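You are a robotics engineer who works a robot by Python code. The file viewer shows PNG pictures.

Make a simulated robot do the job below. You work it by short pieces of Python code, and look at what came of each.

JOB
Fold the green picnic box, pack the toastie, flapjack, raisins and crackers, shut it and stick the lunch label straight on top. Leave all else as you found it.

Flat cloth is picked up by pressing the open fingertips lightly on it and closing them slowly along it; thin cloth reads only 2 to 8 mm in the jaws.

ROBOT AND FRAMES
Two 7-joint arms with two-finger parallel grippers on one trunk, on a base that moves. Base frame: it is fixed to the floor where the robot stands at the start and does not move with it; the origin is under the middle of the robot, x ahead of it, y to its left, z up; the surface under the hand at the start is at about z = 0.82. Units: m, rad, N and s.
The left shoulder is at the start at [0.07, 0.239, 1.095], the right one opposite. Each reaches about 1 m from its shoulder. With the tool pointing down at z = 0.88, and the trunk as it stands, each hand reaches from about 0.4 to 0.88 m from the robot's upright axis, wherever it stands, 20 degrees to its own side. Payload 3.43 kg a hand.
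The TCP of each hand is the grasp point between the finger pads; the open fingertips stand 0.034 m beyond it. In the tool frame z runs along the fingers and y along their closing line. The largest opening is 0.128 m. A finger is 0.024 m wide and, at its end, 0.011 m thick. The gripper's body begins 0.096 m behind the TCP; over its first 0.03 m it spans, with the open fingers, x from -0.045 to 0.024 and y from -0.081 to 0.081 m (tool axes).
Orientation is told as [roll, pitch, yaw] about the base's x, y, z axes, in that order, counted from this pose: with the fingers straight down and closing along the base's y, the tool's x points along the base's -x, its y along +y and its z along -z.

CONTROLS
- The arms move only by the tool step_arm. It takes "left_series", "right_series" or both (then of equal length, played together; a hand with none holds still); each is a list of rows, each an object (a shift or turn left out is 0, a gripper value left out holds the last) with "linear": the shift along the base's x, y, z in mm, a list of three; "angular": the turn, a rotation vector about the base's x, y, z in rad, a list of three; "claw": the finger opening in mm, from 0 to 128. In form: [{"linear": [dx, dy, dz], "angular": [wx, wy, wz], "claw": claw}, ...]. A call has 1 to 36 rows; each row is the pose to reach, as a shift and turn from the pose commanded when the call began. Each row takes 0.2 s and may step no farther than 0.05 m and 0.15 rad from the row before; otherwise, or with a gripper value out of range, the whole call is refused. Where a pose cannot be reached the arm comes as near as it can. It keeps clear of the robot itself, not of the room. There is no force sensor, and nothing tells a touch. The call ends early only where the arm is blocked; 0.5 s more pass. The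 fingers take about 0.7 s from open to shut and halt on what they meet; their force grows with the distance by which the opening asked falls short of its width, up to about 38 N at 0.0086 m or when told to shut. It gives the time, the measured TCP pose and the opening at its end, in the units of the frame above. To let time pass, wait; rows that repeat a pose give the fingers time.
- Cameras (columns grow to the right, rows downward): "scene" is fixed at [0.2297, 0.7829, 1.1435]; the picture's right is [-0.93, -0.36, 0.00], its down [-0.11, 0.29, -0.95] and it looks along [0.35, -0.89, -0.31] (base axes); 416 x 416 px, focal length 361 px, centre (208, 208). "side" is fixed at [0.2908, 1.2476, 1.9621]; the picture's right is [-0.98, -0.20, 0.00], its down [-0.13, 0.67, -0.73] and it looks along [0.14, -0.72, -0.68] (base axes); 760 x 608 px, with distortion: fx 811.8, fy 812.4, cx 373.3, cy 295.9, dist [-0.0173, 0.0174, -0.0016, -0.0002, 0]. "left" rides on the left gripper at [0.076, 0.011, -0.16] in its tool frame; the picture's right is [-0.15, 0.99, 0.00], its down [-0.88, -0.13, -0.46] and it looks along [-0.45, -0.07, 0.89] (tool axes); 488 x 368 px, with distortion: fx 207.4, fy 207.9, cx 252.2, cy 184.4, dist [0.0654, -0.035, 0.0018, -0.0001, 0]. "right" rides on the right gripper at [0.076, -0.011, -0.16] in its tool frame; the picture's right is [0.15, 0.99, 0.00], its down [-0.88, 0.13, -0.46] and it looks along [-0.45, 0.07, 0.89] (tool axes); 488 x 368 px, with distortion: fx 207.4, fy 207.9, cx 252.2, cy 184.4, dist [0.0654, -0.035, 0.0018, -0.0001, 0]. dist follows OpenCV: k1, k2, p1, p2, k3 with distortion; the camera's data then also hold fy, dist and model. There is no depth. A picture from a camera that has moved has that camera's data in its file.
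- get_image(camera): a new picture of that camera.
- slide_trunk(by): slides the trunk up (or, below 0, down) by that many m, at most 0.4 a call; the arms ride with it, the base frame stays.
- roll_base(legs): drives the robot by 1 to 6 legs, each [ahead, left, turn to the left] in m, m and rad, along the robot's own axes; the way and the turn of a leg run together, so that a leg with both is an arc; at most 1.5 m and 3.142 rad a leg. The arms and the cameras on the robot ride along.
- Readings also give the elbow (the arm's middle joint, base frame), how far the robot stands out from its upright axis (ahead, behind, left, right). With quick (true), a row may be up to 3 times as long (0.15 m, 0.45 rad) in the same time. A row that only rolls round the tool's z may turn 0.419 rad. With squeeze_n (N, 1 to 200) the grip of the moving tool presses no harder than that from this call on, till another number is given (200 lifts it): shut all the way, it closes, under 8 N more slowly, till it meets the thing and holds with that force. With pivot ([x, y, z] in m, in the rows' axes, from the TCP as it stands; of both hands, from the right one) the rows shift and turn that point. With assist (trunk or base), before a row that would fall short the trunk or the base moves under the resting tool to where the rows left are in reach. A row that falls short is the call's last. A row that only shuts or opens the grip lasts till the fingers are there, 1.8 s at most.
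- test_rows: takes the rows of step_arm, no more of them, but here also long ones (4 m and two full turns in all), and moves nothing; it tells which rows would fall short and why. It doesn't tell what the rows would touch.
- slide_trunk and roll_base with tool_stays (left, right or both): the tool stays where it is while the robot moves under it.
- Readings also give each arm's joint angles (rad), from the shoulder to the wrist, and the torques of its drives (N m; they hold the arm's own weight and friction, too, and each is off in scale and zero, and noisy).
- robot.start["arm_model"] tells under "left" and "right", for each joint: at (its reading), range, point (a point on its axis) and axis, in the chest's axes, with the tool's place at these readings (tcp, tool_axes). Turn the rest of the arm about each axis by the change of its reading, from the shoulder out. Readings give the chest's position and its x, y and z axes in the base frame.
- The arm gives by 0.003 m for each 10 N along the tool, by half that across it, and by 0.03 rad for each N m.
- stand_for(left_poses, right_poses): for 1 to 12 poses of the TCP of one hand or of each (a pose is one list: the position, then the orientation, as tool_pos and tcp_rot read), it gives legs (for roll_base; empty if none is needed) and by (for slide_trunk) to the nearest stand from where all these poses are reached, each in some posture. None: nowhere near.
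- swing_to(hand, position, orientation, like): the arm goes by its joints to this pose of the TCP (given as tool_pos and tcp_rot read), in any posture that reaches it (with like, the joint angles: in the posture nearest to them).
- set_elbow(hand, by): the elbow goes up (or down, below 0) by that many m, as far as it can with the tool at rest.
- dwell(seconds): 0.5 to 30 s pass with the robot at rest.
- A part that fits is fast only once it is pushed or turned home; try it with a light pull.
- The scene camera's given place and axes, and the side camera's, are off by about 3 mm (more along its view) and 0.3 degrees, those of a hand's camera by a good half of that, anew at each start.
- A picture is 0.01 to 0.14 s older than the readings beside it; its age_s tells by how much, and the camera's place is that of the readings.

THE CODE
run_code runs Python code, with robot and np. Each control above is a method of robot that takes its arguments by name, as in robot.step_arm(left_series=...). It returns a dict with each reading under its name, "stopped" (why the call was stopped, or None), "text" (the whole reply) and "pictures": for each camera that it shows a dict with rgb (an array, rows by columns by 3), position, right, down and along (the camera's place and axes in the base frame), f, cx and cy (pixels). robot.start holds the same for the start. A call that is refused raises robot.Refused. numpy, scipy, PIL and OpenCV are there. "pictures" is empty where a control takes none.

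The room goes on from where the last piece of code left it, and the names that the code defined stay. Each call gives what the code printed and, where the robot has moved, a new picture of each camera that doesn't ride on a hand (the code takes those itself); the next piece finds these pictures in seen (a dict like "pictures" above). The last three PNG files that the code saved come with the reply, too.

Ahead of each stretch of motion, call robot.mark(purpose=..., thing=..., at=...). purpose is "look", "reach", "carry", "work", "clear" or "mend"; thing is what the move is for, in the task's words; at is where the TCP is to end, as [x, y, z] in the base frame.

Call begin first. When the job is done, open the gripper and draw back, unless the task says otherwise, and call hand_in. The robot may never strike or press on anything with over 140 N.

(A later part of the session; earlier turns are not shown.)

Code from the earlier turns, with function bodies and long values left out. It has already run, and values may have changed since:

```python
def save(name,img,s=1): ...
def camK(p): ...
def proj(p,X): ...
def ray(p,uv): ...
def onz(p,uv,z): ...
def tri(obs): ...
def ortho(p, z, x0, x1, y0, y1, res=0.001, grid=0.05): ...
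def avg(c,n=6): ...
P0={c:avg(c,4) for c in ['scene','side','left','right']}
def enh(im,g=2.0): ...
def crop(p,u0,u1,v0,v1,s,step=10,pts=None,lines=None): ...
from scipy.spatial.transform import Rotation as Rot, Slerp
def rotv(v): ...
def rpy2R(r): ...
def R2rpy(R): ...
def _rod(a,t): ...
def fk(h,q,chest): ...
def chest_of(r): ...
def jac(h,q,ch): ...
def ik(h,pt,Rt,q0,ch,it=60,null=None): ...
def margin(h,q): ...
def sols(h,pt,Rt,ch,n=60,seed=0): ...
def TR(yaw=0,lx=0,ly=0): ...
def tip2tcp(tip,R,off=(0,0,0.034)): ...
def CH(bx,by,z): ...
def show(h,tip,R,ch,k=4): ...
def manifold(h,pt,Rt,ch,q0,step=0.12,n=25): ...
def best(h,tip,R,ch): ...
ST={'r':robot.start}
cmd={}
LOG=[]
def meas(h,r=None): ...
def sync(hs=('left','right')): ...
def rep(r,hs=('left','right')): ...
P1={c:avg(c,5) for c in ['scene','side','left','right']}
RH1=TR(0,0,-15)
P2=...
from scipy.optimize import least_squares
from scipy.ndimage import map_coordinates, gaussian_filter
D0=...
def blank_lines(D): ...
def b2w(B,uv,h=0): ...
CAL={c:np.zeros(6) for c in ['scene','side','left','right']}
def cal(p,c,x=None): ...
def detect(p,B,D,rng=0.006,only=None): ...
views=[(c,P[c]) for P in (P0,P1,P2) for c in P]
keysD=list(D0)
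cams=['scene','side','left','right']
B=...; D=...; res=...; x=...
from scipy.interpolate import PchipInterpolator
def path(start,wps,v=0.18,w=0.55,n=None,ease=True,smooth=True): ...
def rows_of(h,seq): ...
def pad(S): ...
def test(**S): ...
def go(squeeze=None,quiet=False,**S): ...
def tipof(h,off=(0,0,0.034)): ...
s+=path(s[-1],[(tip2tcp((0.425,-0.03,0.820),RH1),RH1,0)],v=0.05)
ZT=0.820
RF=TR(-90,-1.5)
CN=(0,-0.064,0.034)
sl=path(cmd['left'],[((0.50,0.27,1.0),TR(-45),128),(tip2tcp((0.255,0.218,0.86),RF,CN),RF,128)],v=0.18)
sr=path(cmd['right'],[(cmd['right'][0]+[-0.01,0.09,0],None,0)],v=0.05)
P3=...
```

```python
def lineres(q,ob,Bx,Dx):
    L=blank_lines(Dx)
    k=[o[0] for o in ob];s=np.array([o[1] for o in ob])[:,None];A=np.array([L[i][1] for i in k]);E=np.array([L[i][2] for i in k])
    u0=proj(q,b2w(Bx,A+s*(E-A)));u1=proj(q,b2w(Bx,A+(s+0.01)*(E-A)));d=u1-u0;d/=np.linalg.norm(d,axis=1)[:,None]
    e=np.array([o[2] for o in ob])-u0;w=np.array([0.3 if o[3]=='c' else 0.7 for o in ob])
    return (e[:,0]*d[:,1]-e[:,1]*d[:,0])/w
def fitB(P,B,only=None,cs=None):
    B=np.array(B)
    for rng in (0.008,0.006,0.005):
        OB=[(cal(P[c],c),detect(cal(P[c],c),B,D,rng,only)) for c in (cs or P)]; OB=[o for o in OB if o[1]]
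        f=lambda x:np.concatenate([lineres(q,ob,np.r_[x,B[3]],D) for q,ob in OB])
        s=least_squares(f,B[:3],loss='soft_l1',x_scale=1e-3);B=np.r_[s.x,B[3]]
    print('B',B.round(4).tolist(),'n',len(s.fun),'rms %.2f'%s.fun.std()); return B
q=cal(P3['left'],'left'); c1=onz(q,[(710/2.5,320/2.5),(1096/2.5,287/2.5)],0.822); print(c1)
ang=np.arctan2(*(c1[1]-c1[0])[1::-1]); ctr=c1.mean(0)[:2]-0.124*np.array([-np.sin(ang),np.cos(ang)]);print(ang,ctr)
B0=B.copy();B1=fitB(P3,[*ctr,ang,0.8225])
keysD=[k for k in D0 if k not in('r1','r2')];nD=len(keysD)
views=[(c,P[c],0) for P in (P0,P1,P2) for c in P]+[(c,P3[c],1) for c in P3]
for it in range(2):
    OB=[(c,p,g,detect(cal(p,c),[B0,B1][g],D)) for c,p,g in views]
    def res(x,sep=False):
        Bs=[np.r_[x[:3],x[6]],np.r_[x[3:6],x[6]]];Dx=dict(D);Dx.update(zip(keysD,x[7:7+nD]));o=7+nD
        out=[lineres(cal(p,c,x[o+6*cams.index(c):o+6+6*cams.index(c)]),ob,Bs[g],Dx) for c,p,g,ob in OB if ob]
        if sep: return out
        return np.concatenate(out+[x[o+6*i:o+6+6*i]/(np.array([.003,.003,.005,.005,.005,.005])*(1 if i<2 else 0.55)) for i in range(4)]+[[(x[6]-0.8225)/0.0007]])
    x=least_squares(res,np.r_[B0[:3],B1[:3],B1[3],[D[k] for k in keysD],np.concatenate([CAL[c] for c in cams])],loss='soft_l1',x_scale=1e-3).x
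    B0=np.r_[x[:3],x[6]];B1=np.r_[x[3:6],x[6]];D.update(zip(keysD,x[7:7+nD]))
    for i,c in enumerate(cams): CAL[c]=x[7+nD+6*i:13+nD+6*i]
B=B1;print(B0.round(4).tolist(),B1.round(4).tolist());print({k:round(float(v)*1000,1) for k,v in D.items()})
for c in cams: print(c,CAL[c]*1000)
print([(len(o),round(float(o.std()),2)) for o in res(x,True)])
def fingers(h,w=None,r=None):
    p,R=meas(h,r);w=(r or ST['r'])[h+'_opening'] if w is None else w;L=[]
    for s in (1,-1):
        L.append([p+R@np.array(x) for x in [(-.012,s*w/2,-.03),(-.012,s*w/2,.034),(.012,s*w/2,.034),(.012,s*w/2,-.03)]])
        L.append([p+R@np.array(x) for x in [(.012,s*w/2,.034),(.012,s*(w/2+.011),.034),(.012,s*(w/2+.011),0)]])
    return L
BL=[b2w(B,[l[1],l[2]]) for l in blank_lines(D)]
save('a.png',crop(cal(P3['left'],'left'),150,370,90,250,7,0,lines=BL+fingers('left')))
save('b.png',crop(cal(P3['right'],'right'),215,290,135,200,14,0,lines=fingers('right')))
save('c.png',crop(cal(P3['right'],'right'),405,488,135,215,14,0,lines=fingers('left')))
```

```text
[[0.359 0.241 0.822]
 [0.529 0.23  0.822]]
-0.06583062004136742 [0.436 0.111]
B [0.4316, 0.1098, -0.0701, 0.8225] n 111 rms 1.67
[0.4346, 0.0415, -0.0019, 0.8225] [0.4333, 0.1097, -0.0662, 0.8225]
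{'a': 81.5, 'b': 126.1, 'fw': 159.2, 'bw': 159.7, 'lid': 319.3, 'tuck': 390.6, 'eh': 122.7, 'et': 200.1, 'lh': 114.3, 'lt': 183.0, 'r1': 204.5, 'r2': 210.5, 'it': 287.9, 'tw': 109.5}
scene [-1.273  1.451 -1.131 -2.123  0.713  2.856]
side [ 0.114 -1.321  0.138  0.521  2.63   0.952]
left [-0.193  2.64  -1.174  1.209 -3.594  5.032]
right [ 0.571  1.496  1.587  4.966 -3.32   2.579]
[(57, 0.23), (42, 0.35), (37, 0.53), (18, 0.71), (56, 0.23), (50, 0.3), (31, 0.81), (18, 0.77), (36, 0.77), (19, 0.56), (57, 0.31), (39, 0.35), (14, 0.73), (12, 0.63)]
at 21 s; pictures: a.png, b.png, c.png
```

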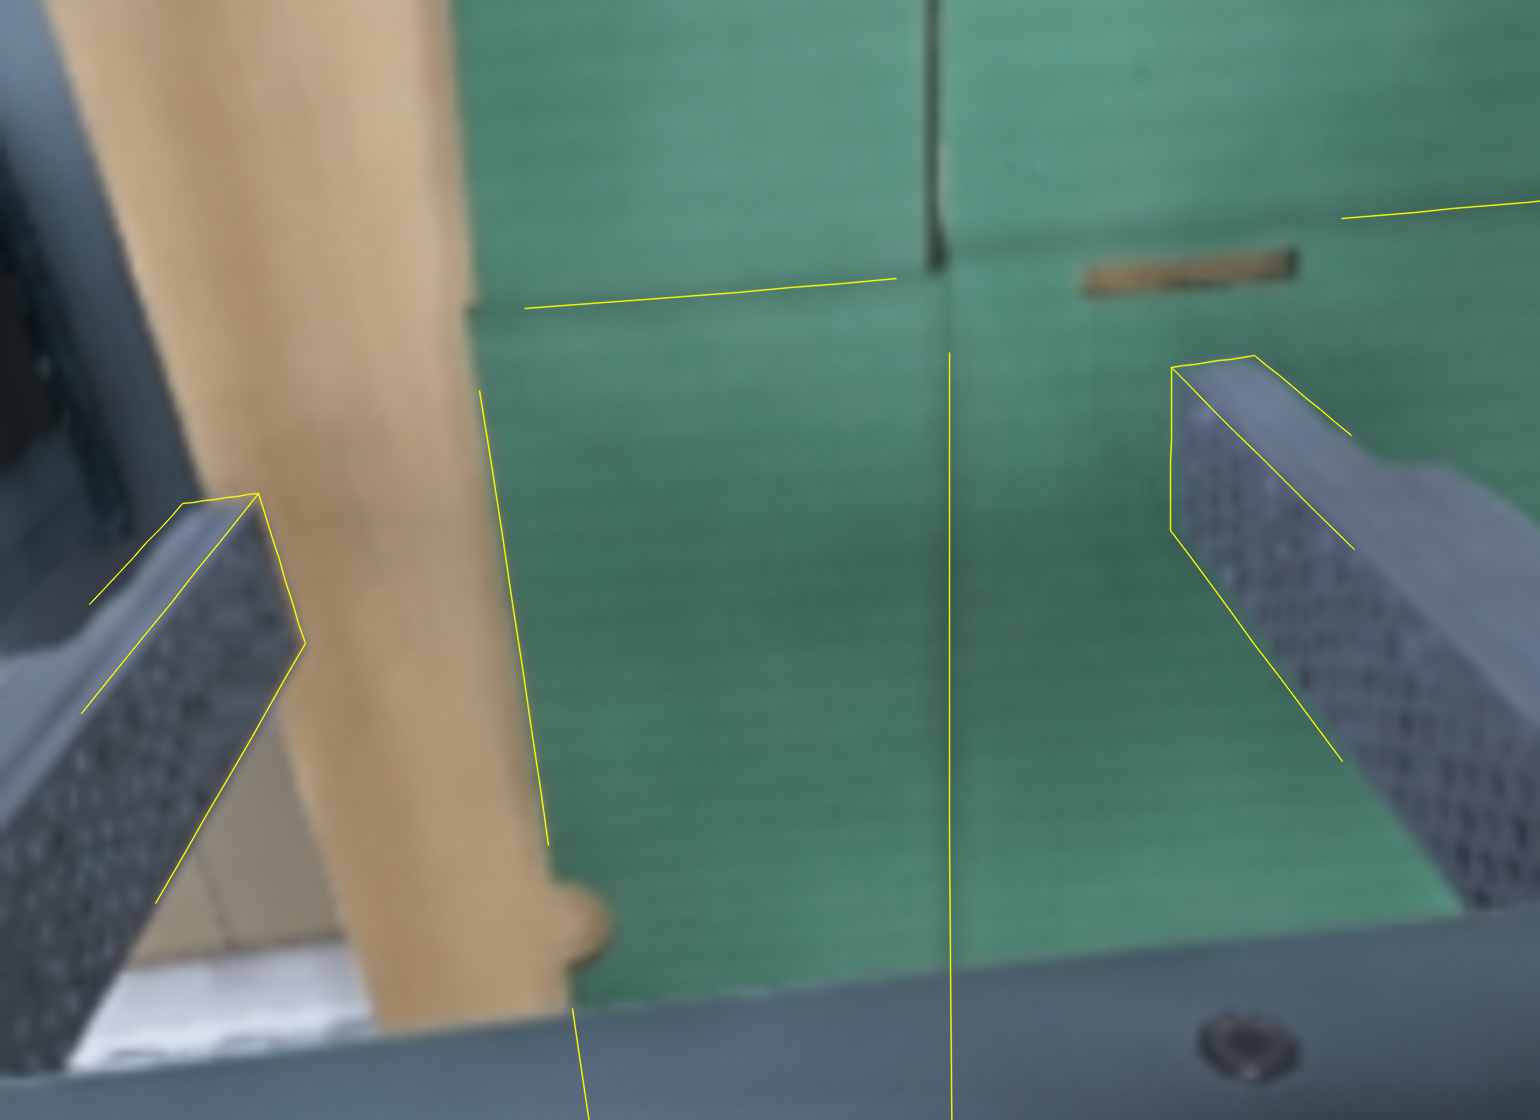

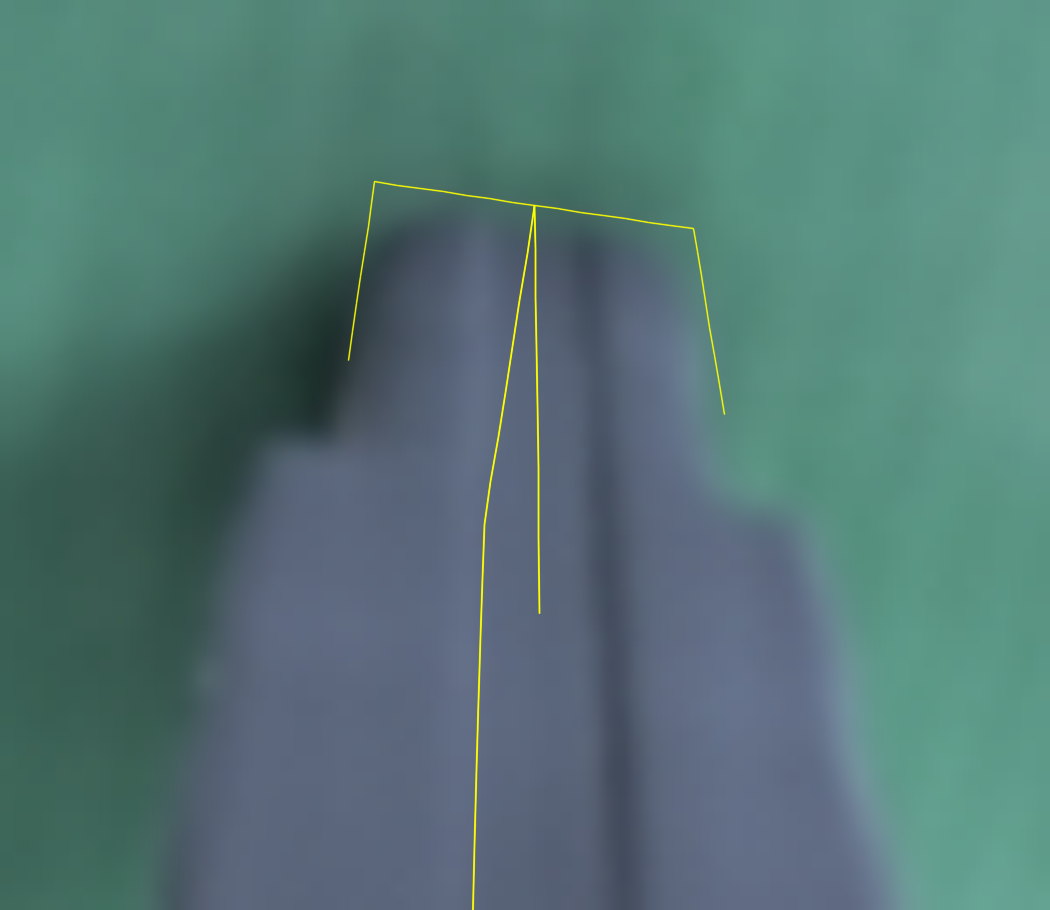

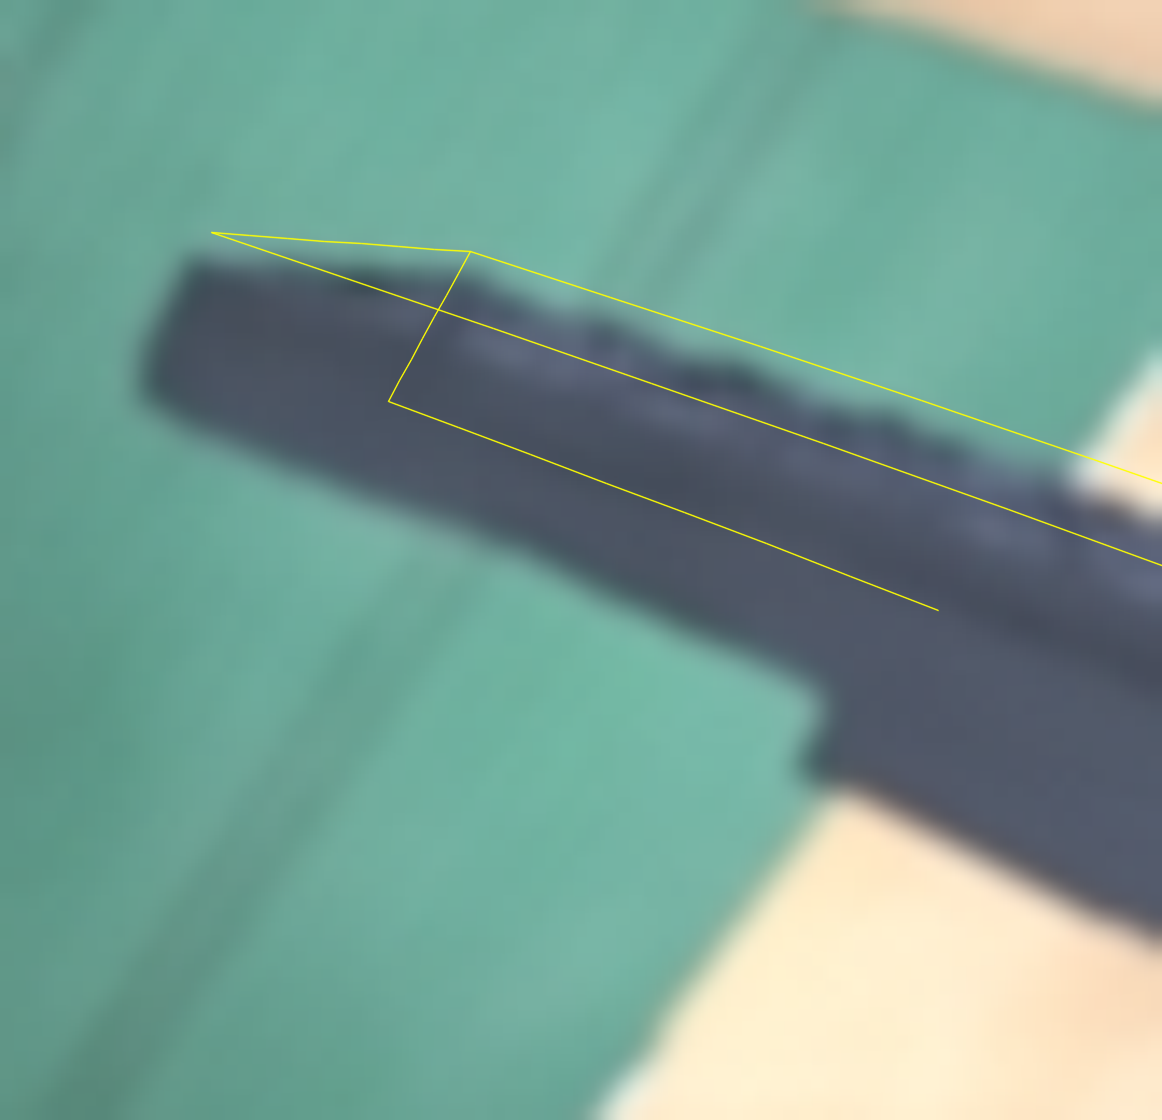

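```python
def W(u,v,h): return b2w(B,[u,v])[0]*[1,1,0]+[0,0,ZT+h]
def toB(p):
    c,s=np.cos(B[2]),np.sin(B[2]);d=np.array(p)-[B[0],B[1],ZT]; return np.array([c*d[0]+s*d[1],-s*d[0]+c*d[1],d[2]])
def TB(yaw=0,lx=0,ly=0): return rotv([0,0,B[2]])@TR(yaw,lx,ly)
def PB(uvh,R,c,off=(0,0,0.034)): return [tip2tcp(W(*uvh),R,off),R,c]
def mm(x): return (np.array(x)*1000).round(1)
RF=TB(-90,-1.5)
s=path(cmd['left'],[PB((-0.165,0.085,0.012),RF,128,CN)],v=0.08,n=3)
s+=path(s[-1],[PB((-0.164,0.085,-0.002),RF,128,CN)],v=0.04,n=2)
robot.mark(purpose='reach',thing='front wall of the green picnic box',at=s[-1][0].tolist())
r=go(left=s); print(mm(toB(tipof('left',CN))),mm(toB(tipof('left',(0,0.064,0.034)))),mm(toB(tipof('right'))))
p=cal(avg('left',3),'left')
save('a.png',crop(p,150,370,90,250,6,0,lines=fingers('left')))
```

```text
left [0.3372, 0.2009, 0.8545] open 128.0 err mm [-1.1 -0.3  0.8] rot [-0.004 -0.001 -0.001] 
    q [ 1.06  0.38 -1.87  2.28  0.87 -1.55  0.36] elbow [0.442 0.52  1.124] tau [20.34 -1.03  5.13  3.94 -0.19 -0.65 -0.14]
right [0.4158, 0.0492, 0.8575] open 0.0 err mm [ 0.8 -2.   4.7] rot [-0.007 -0.002 -0.002] 
    q [ 0.43  0.57 -0.93  2.2   0.82 -1.67  1.17] elbow [ 0.259 -0.298  1.   ] tau [10.29  7.14  2.51  3.81  0.57  0.74  0.28]
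  t 22.7 base [0.019, 0.1555, 0.004] chest [0.0231, 0.1501, 1.3325]
[-165.    84.5   -1.2] [-37.1  84.4   2.2] [-14.  -53.    4.6]
at 23 s; pictures: scene, side, a.png
```

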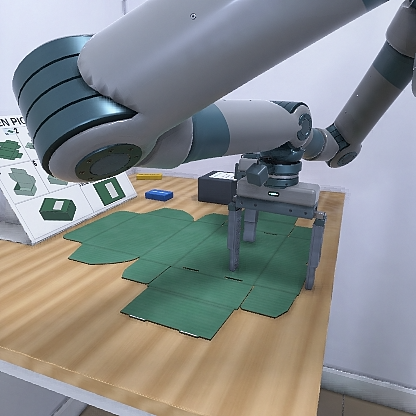

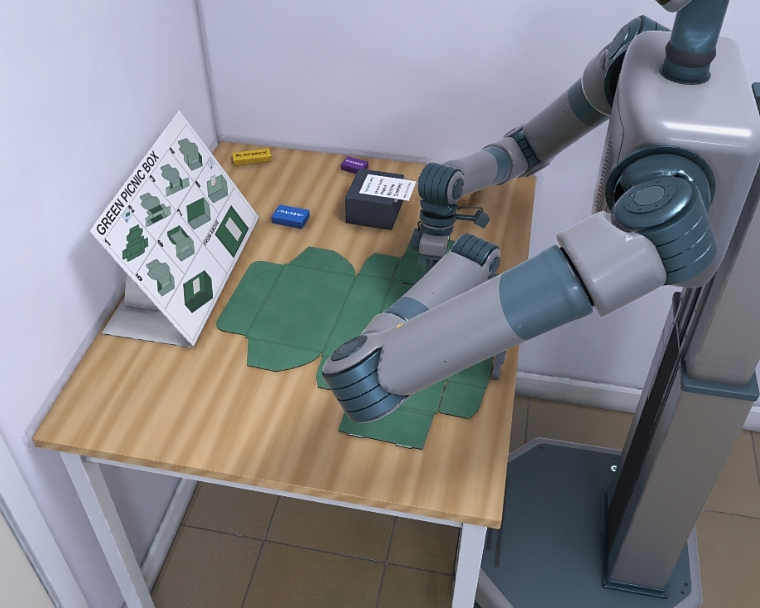

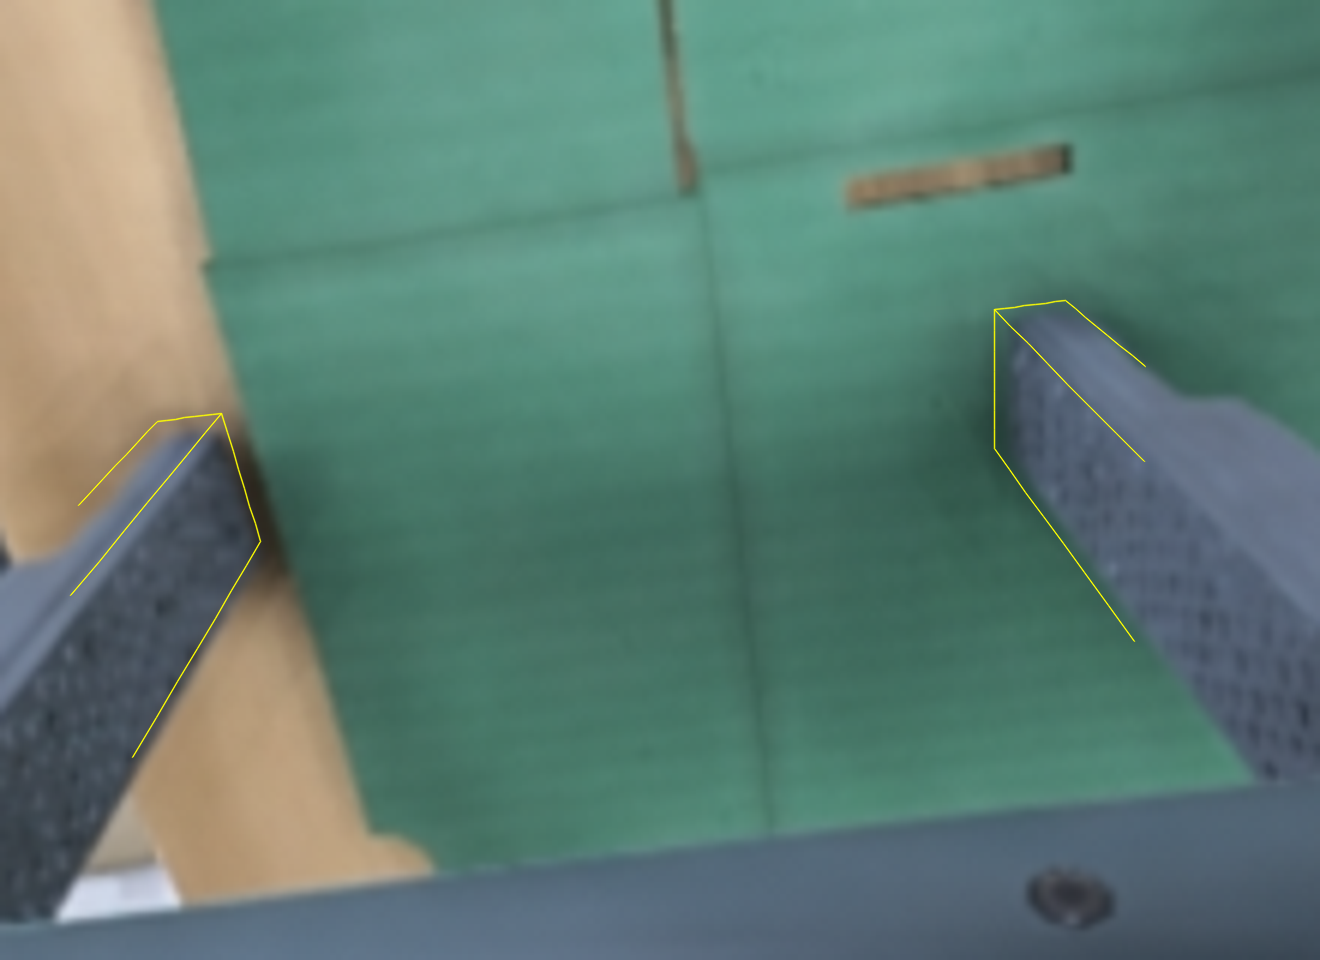

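```python
def taus(h,n=12):
    T=[]
    for i in range(n):
        r=robot.get_image(camera='scene')
        if h+'_joint torques' not in r: print(r.keys()); return None
        T.append(r[h+'_joint torques'])
    return np.mean(T,0),np.std(T,0)
t0=taus('left');print(t0)
s=path(cmd['left'],[PB((-0.157,0.085,-0.003),RF,128,CN)],n=2)
robot.mark(purpose='work',thing='front wall of the green picnic box',at=s[-1][0].tolist())
r=go(left=s); print(mm(toB(tipof('left',CN))),mm(toB(tipof('left',(0,0.064,0.034)))),mm(toB(tipof('right'))))
p=cal(avg('left',3),'left')
save('a.png',crop(p,150,370,90,250,6,0,lines=fingers('left')))
```

```text
dict_keys(['stopped', 'text', 'taken', 'pictures'])
None
left [0.3422, 0.2009, 0.8556] open 128.0 err mm [-3.   0.1  2.9] rot [-0.004  0.005 -0.001] 
    q [ 1.08  0.38 -1.88  2.26  0.88 -1.52  0.34] elbow [0.446 0.521 1.129] tau [24.23 -0.81  6.86  0.98 -1.27 -0.78  0.03]
right [0.4159, 0.0494, 0.8576] open 0.0 err mm [ 0.9 -1.8  4.8] rot [-0.007 -0.004 -0.002] 
    q [ 0.42  0.57 -0.93  2.19  0.82 -1.67  1.17] elbow [ 0.261 -0.292  0.998] tau [10.16  7.02  2.98  3.72  0.75  0.49  0.22]
  t 23.5 base [0.0189, 0.1555, 0.004] chest [0.0219, 0.1505, 1.333]
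[-160.2   84.8    0.3] [-32.3  84.7   3. ] [-13.8 -52.8   4.7]
at 23 s; pictures: scene, side, a.png
```

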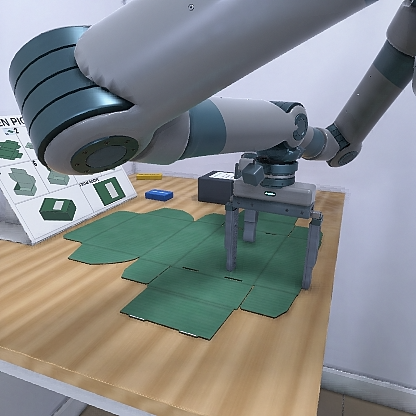

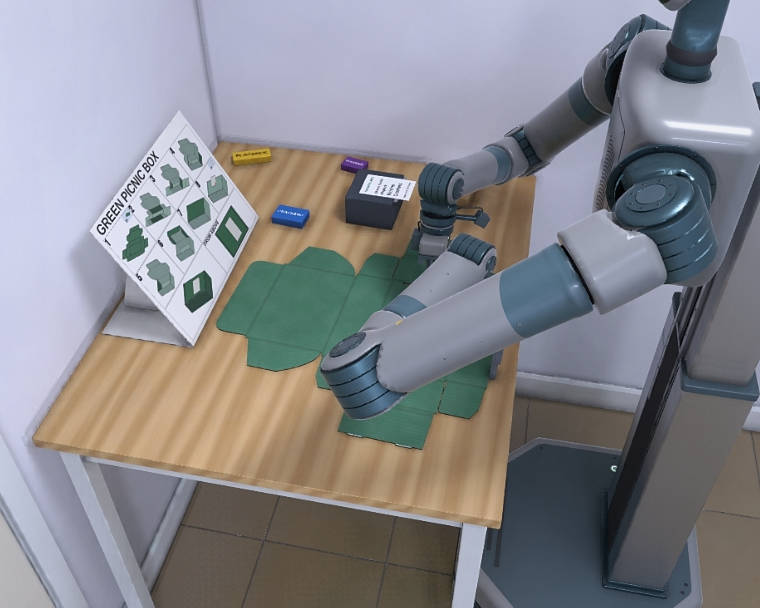

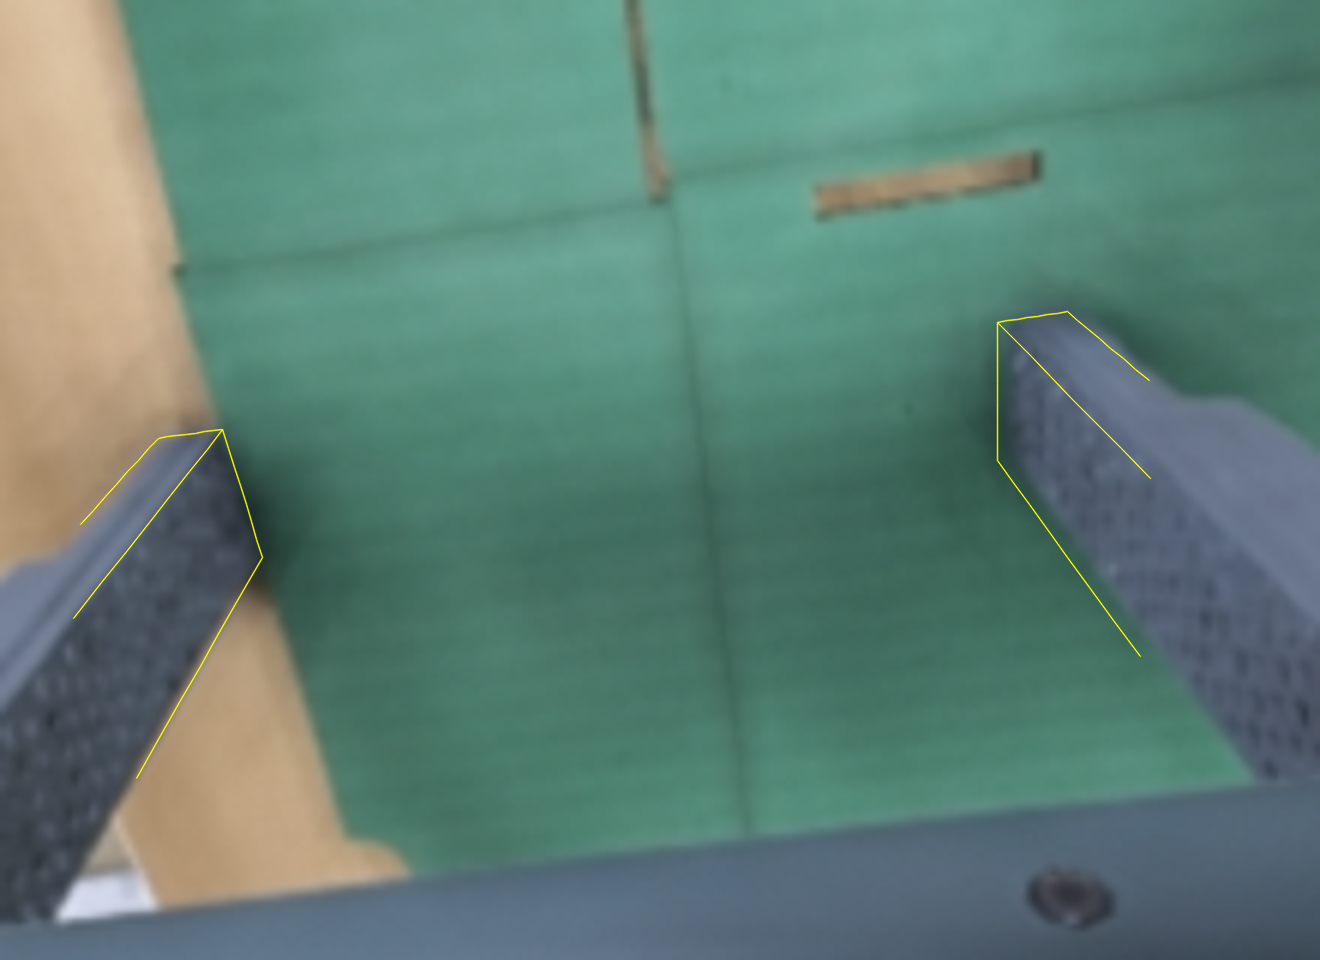

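```python
def fw_pt(th,r,n=-0.0015,v=0.085):
    t=np.radians(th); return (-D['a']-r*np.cos(t)+n*np.sin(t),v,0.001+r*np.sin(t)+n*np.cos(t))
s=[PB(fw_pt(t,0.0757),RF,128,CN) for t in (1,5,11,18,26,35)]
robot.mark(purpose='work',thing='front wall of the green picnic box',at=s[-1][0].tolist())
r=go(left=s); print(mm(toB(tipof('left',CN))),mm(fw_pt(35,0.0757)),mm(toB(tipof('right'))))
def look(cs=('left','right'),s=2):
    P={c:cal(avg(c,3),c) for c in cams}
    save('a.png',np.hstack([P[c]['rgb'] for c in cs]),s if len(cs)==1 else 1.6); return P
P=look(); save('b.png',P['scene']['rgb'][150:360,100:350],5)
```

```text
left [0.3562, 0.2007, 0.901] open 128.0 err mm [-1.6  0.8  2.1] rot [-0.004 -0.001  0.   ] 
    q [ 1.15  0.38 -1.81  2.32  0.98 -1.57  0.36] elbow [0.458 0.52  1.159] tau [22.62 -1.75  6.02  2.3  -0.11 -0.83 -0.13]
right [0.4167, 0.0503, 0.8578] open 0.0 err mm [ 1.7 -0.9  5. ] rot [-0.003 -0.003  0.001] 
    q [ 0.42  0.57 -0.93  2.2   0.82 -1.67  1.17] elbow [ 0.261 -0.292  0.998] tau [10.01  7.79  2.78  4.15  0.52  0.19  0.2 ]
  t 25.1 base [0.019, 0.1554, 0.004] chest [0.0241, 0.1513, 1.3338]
[-146.    85.5   45.3] [-144.4   85.    43.2] [-13.1 -51.7   4.9]
at 25 s; pictures: scene, side, a.png, b.png
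```

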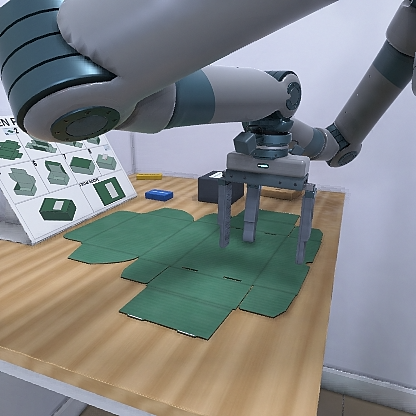

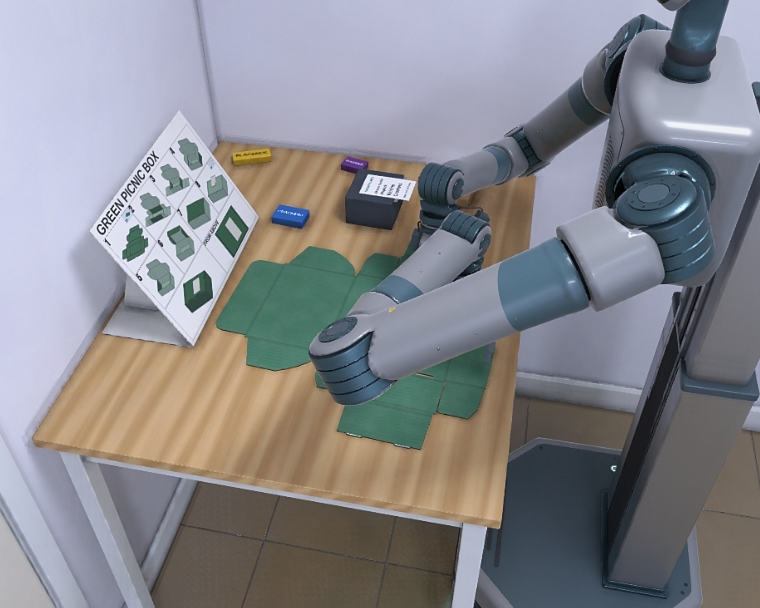

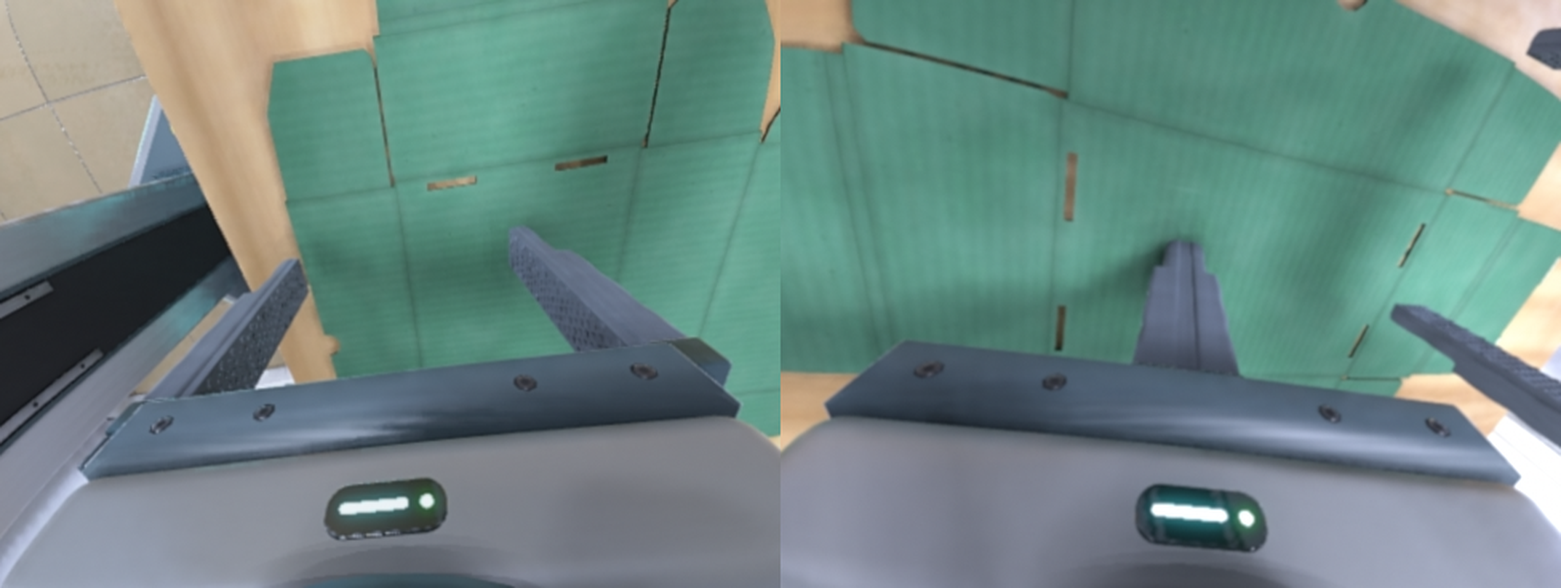

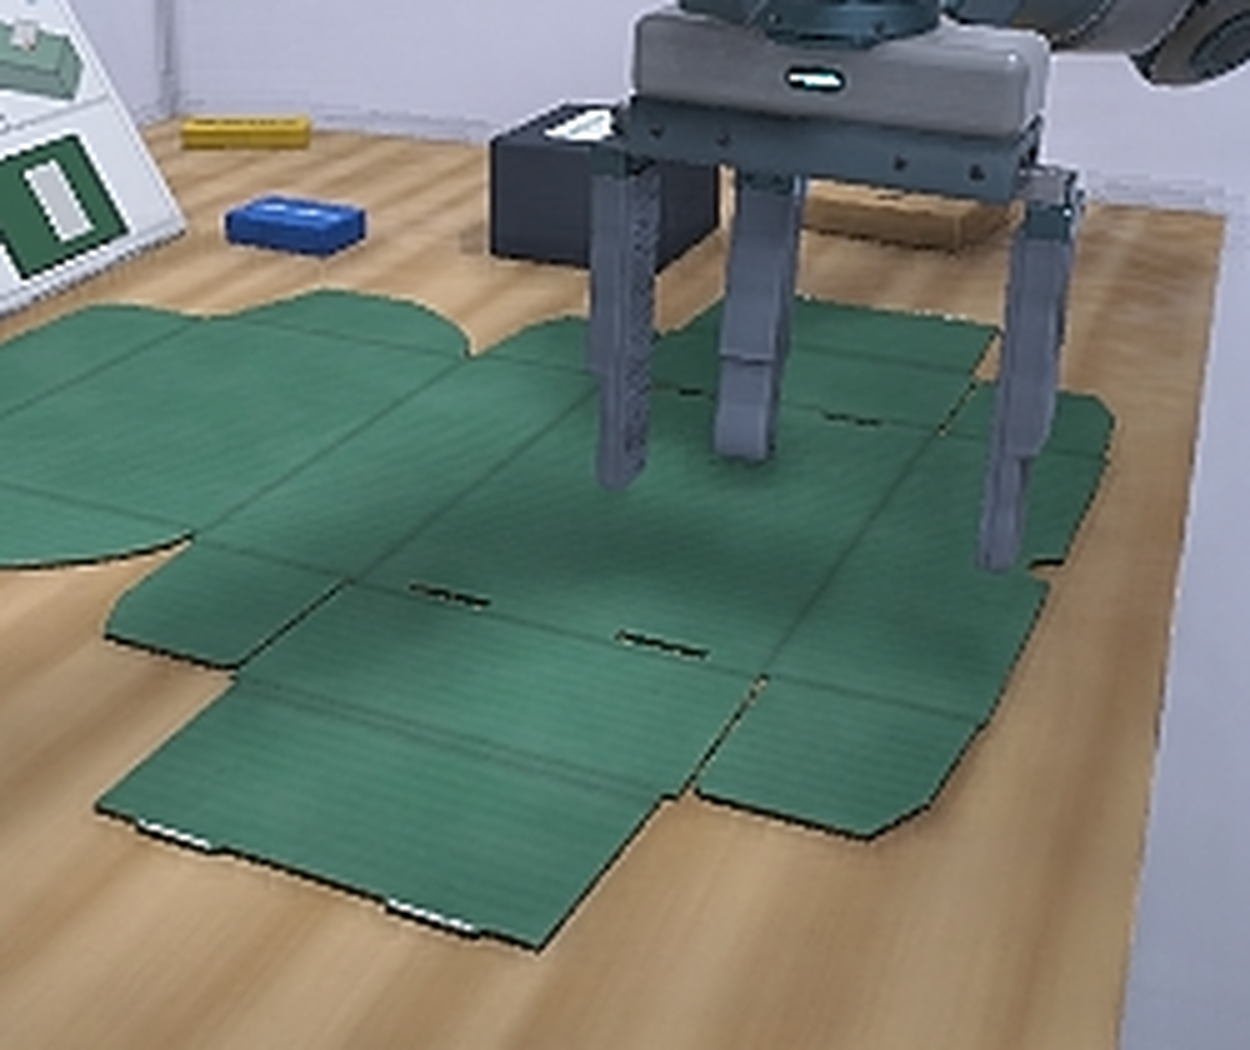

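```python
Pr={c:avg(c,8) for c in cams}
a=P3['scene']['rgb'].astype(float);b=Pr['scene']['rgb'].astype(float)
save('a.png',np.clip(128+3*(b-a),0,255)[200:350,100:340],6)
Bn=fitB(Pr,B,cs=['scene','side']);Bn=fitB(Pr,B,cs=['left']);Bn=fitB(Pr,B,cs=['right']);fitB(P3,B,cs=['scene','side'])
q=cal(Pr['right'],'right')
save('b.png',crop(q,140,215,50,150,12,0))
save('c.png',crop(cal(Pr['scene'],'scene'),230,330,230,330,12,0))
```

```text
B [0.434, 0.1102, -0.0739, 0.8225] n 81 rms 0.30
B [0.4342, 0.1093, -0.0697, 0.8225] n 17 rms 1.04
B [0.4343, 0.1103, -0.0742, 0.8225] n 14 rms 0.41
B [0.4331, 0.1098, -0.0668, 0.8225] n 91 rms 0.29
at 25 s; pictures: a.png, b.png, c.png
```

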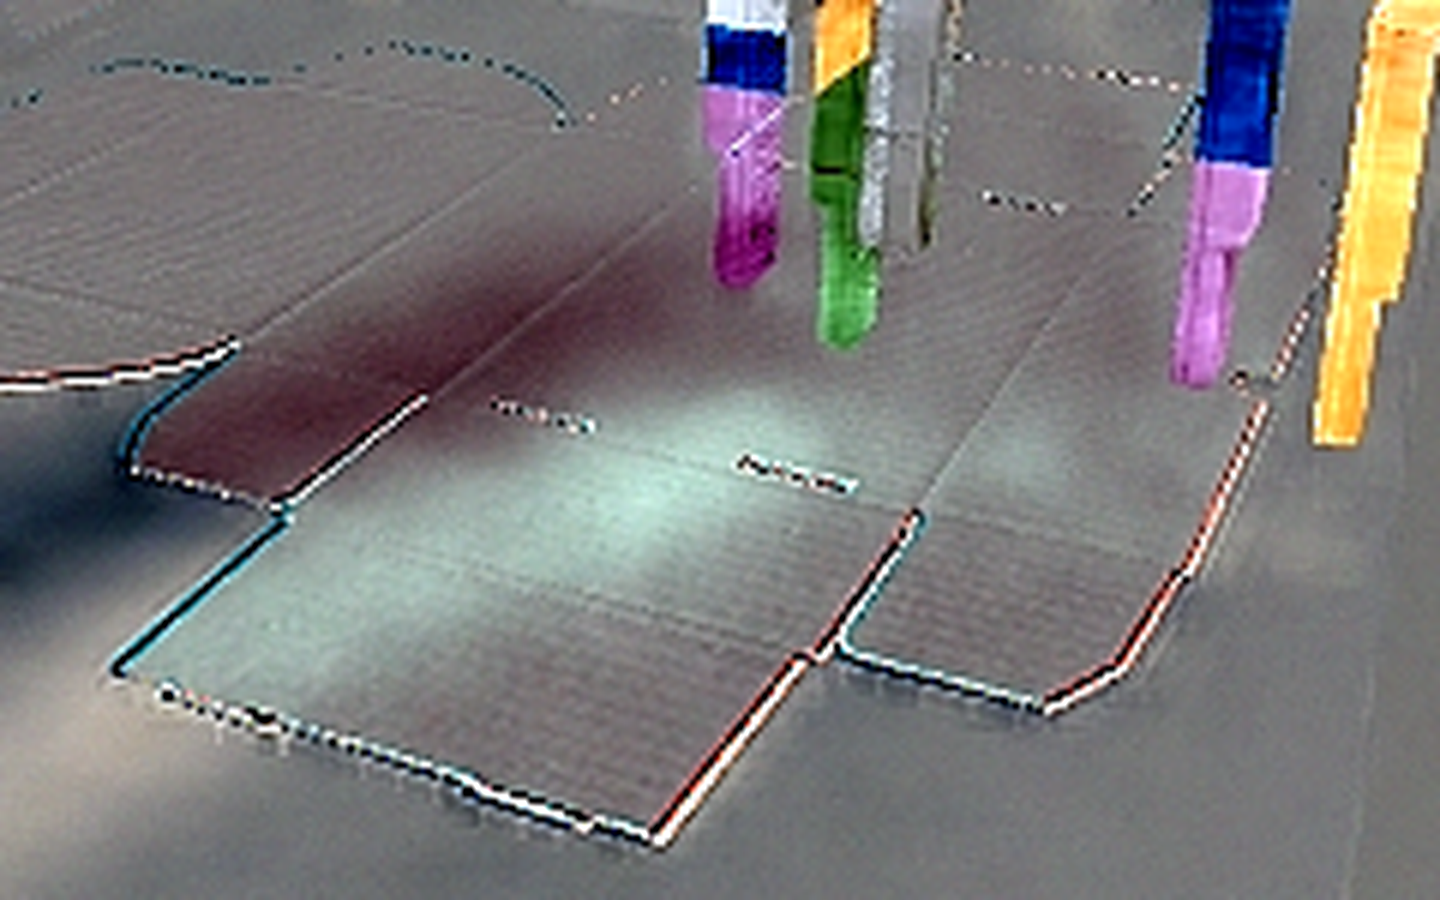

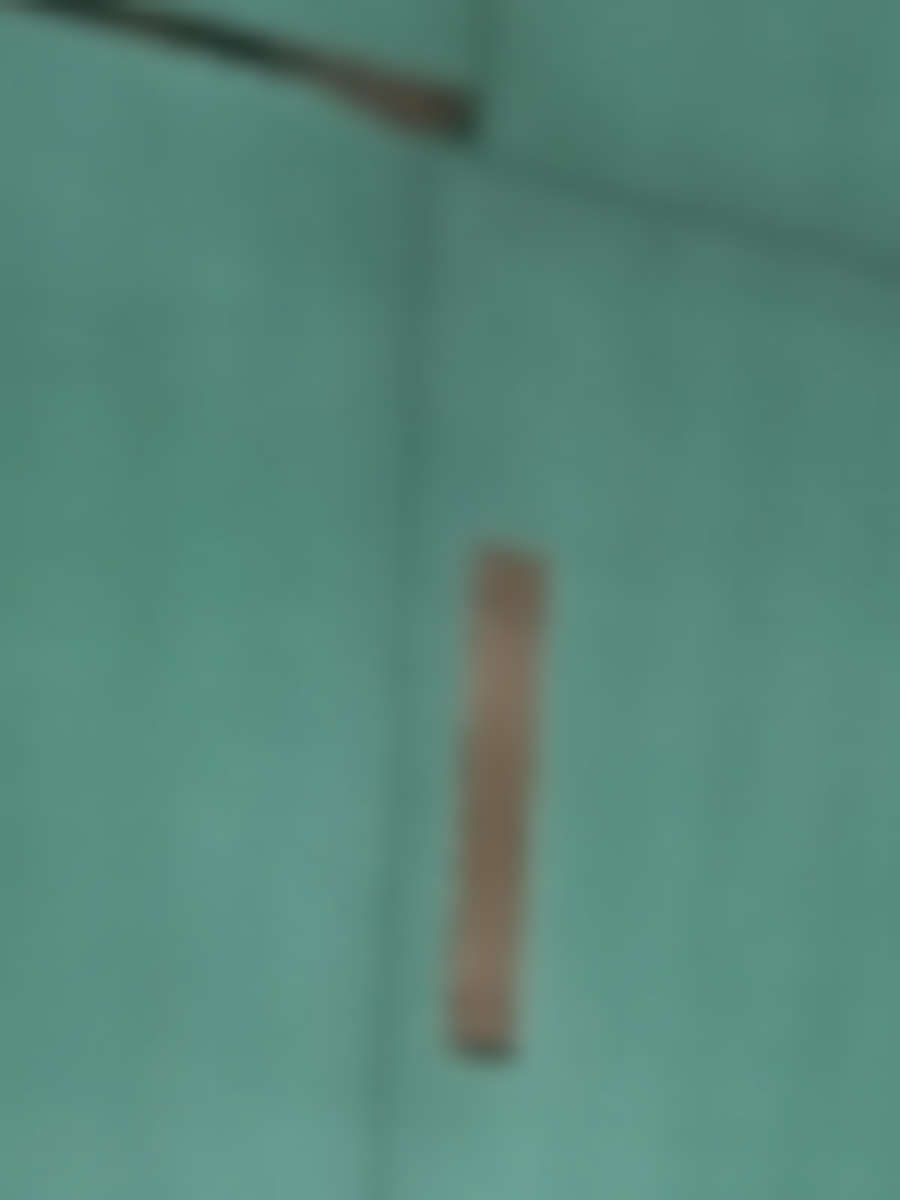

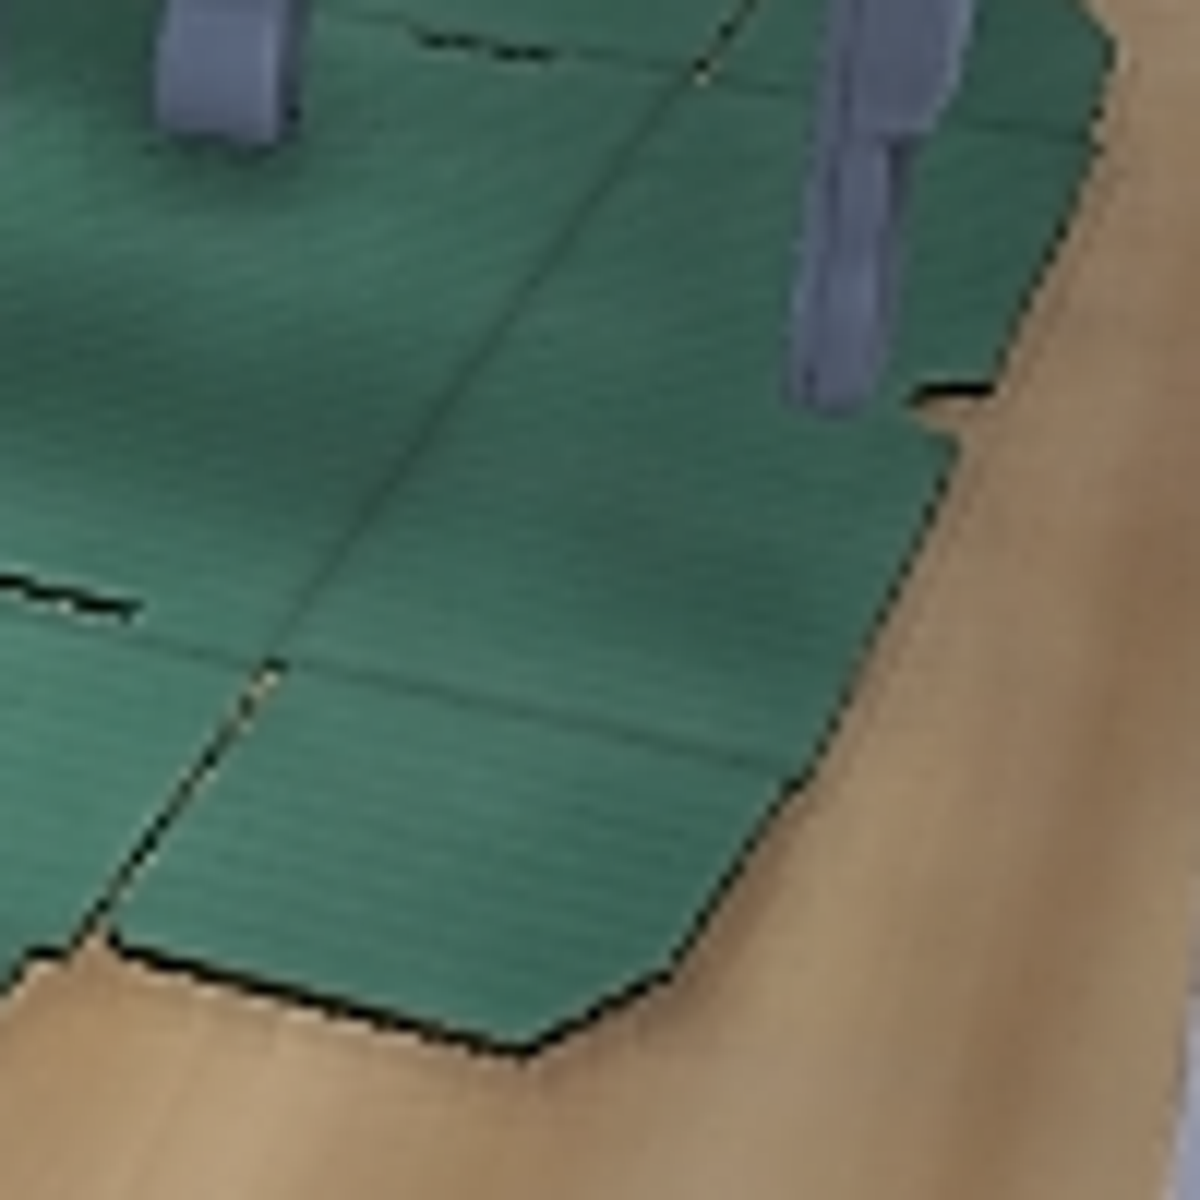

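```python
B=np.array([0.4341,0.1102,-0.074,0.8225]); RF=TB(-90,-1.5)
OFF=np.array([0.0014,0,-0.0017])   # command = wish + OFF, for the left hand near the body
def PBo(uvh,R,c,off,o=None):
    x=PB(uvh,R,c,off); x[0]=x[0]+(OFF if o is None else o); return x
v=0.05
s=path(cmd['left'],[PBo((-0.165,v,0.02),RF,128,CN),PBo((-0.165,v,0.004),RF,128,CN)],v=0.09)
s+=[PBo((-0.164,v,-0.0012),RF,128,CN),PBo((-0.161,v,-0.0015),RF,128,CN),PBo((-0.157,v,-0.0012),RF,128,CN)]
s+=[PBo(fw_pt(t,r_,v=v),RF,128,CN) for t,r_ in ((3,0.0745),(9,0.074),(17,0.0735),(26,0.073),(35,0.0725))]
sr=path(cmd['right'],[(cmd['right'][0]+[0,0,-0.004],None,0)],n=3)
if test(left=s,right=sr):
    robot.mark(purpose='mend',thing='front wall of the green picnic box',at=s[-1][0].tolist())
    r=go(left=s,right=sr); print(mm(toB(tipof('left',CN))),mm(fw_pt(35,0.0725)),mm(toB(tipof('right'))))
    P=look(); save('b.png',P['scene']['rgb'][150:360,100:350],5)
```

```text
TEST 13 rows: every row is in reach
left [0.3559, 0.1689, 0.8972] open 128.0 err mm [-4.9  3.   1.9] rot [ 0.005  0.015 -0.011] 
    q [ 1.13  0.3  -1.8   2.25  1.01 -1.58  0.35] elbow [0.467 0.485 1.149] tau [28.33 -2.12  9.58  1.15 -2.58 -0.53  0.1 ]
right [0.4171, 0.0504, 0.8569] open 0.0 err mm [ 2.1 -0.8  8.1] rot [-0.003 -0.009 -0.004] 
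    q [ 0.42  0.57 -0.93  2.19  0.82 -1.66  1.17] elbow [ 0.259 -0.295  1.   ] tau [ 5.48  9.38  0.66  2.02  1.06 -0.23  0.19]
  t 28.2 base [0.019, 0.1555, 0.004] chest [0.022, 0.1525, 1.3346]
[-145.9   53.6   42.5] [-141.7   85.    41.4] [-12.8 -52.2   4. ]
at 28 s; pictures: scene, side, a.png, b.png
```

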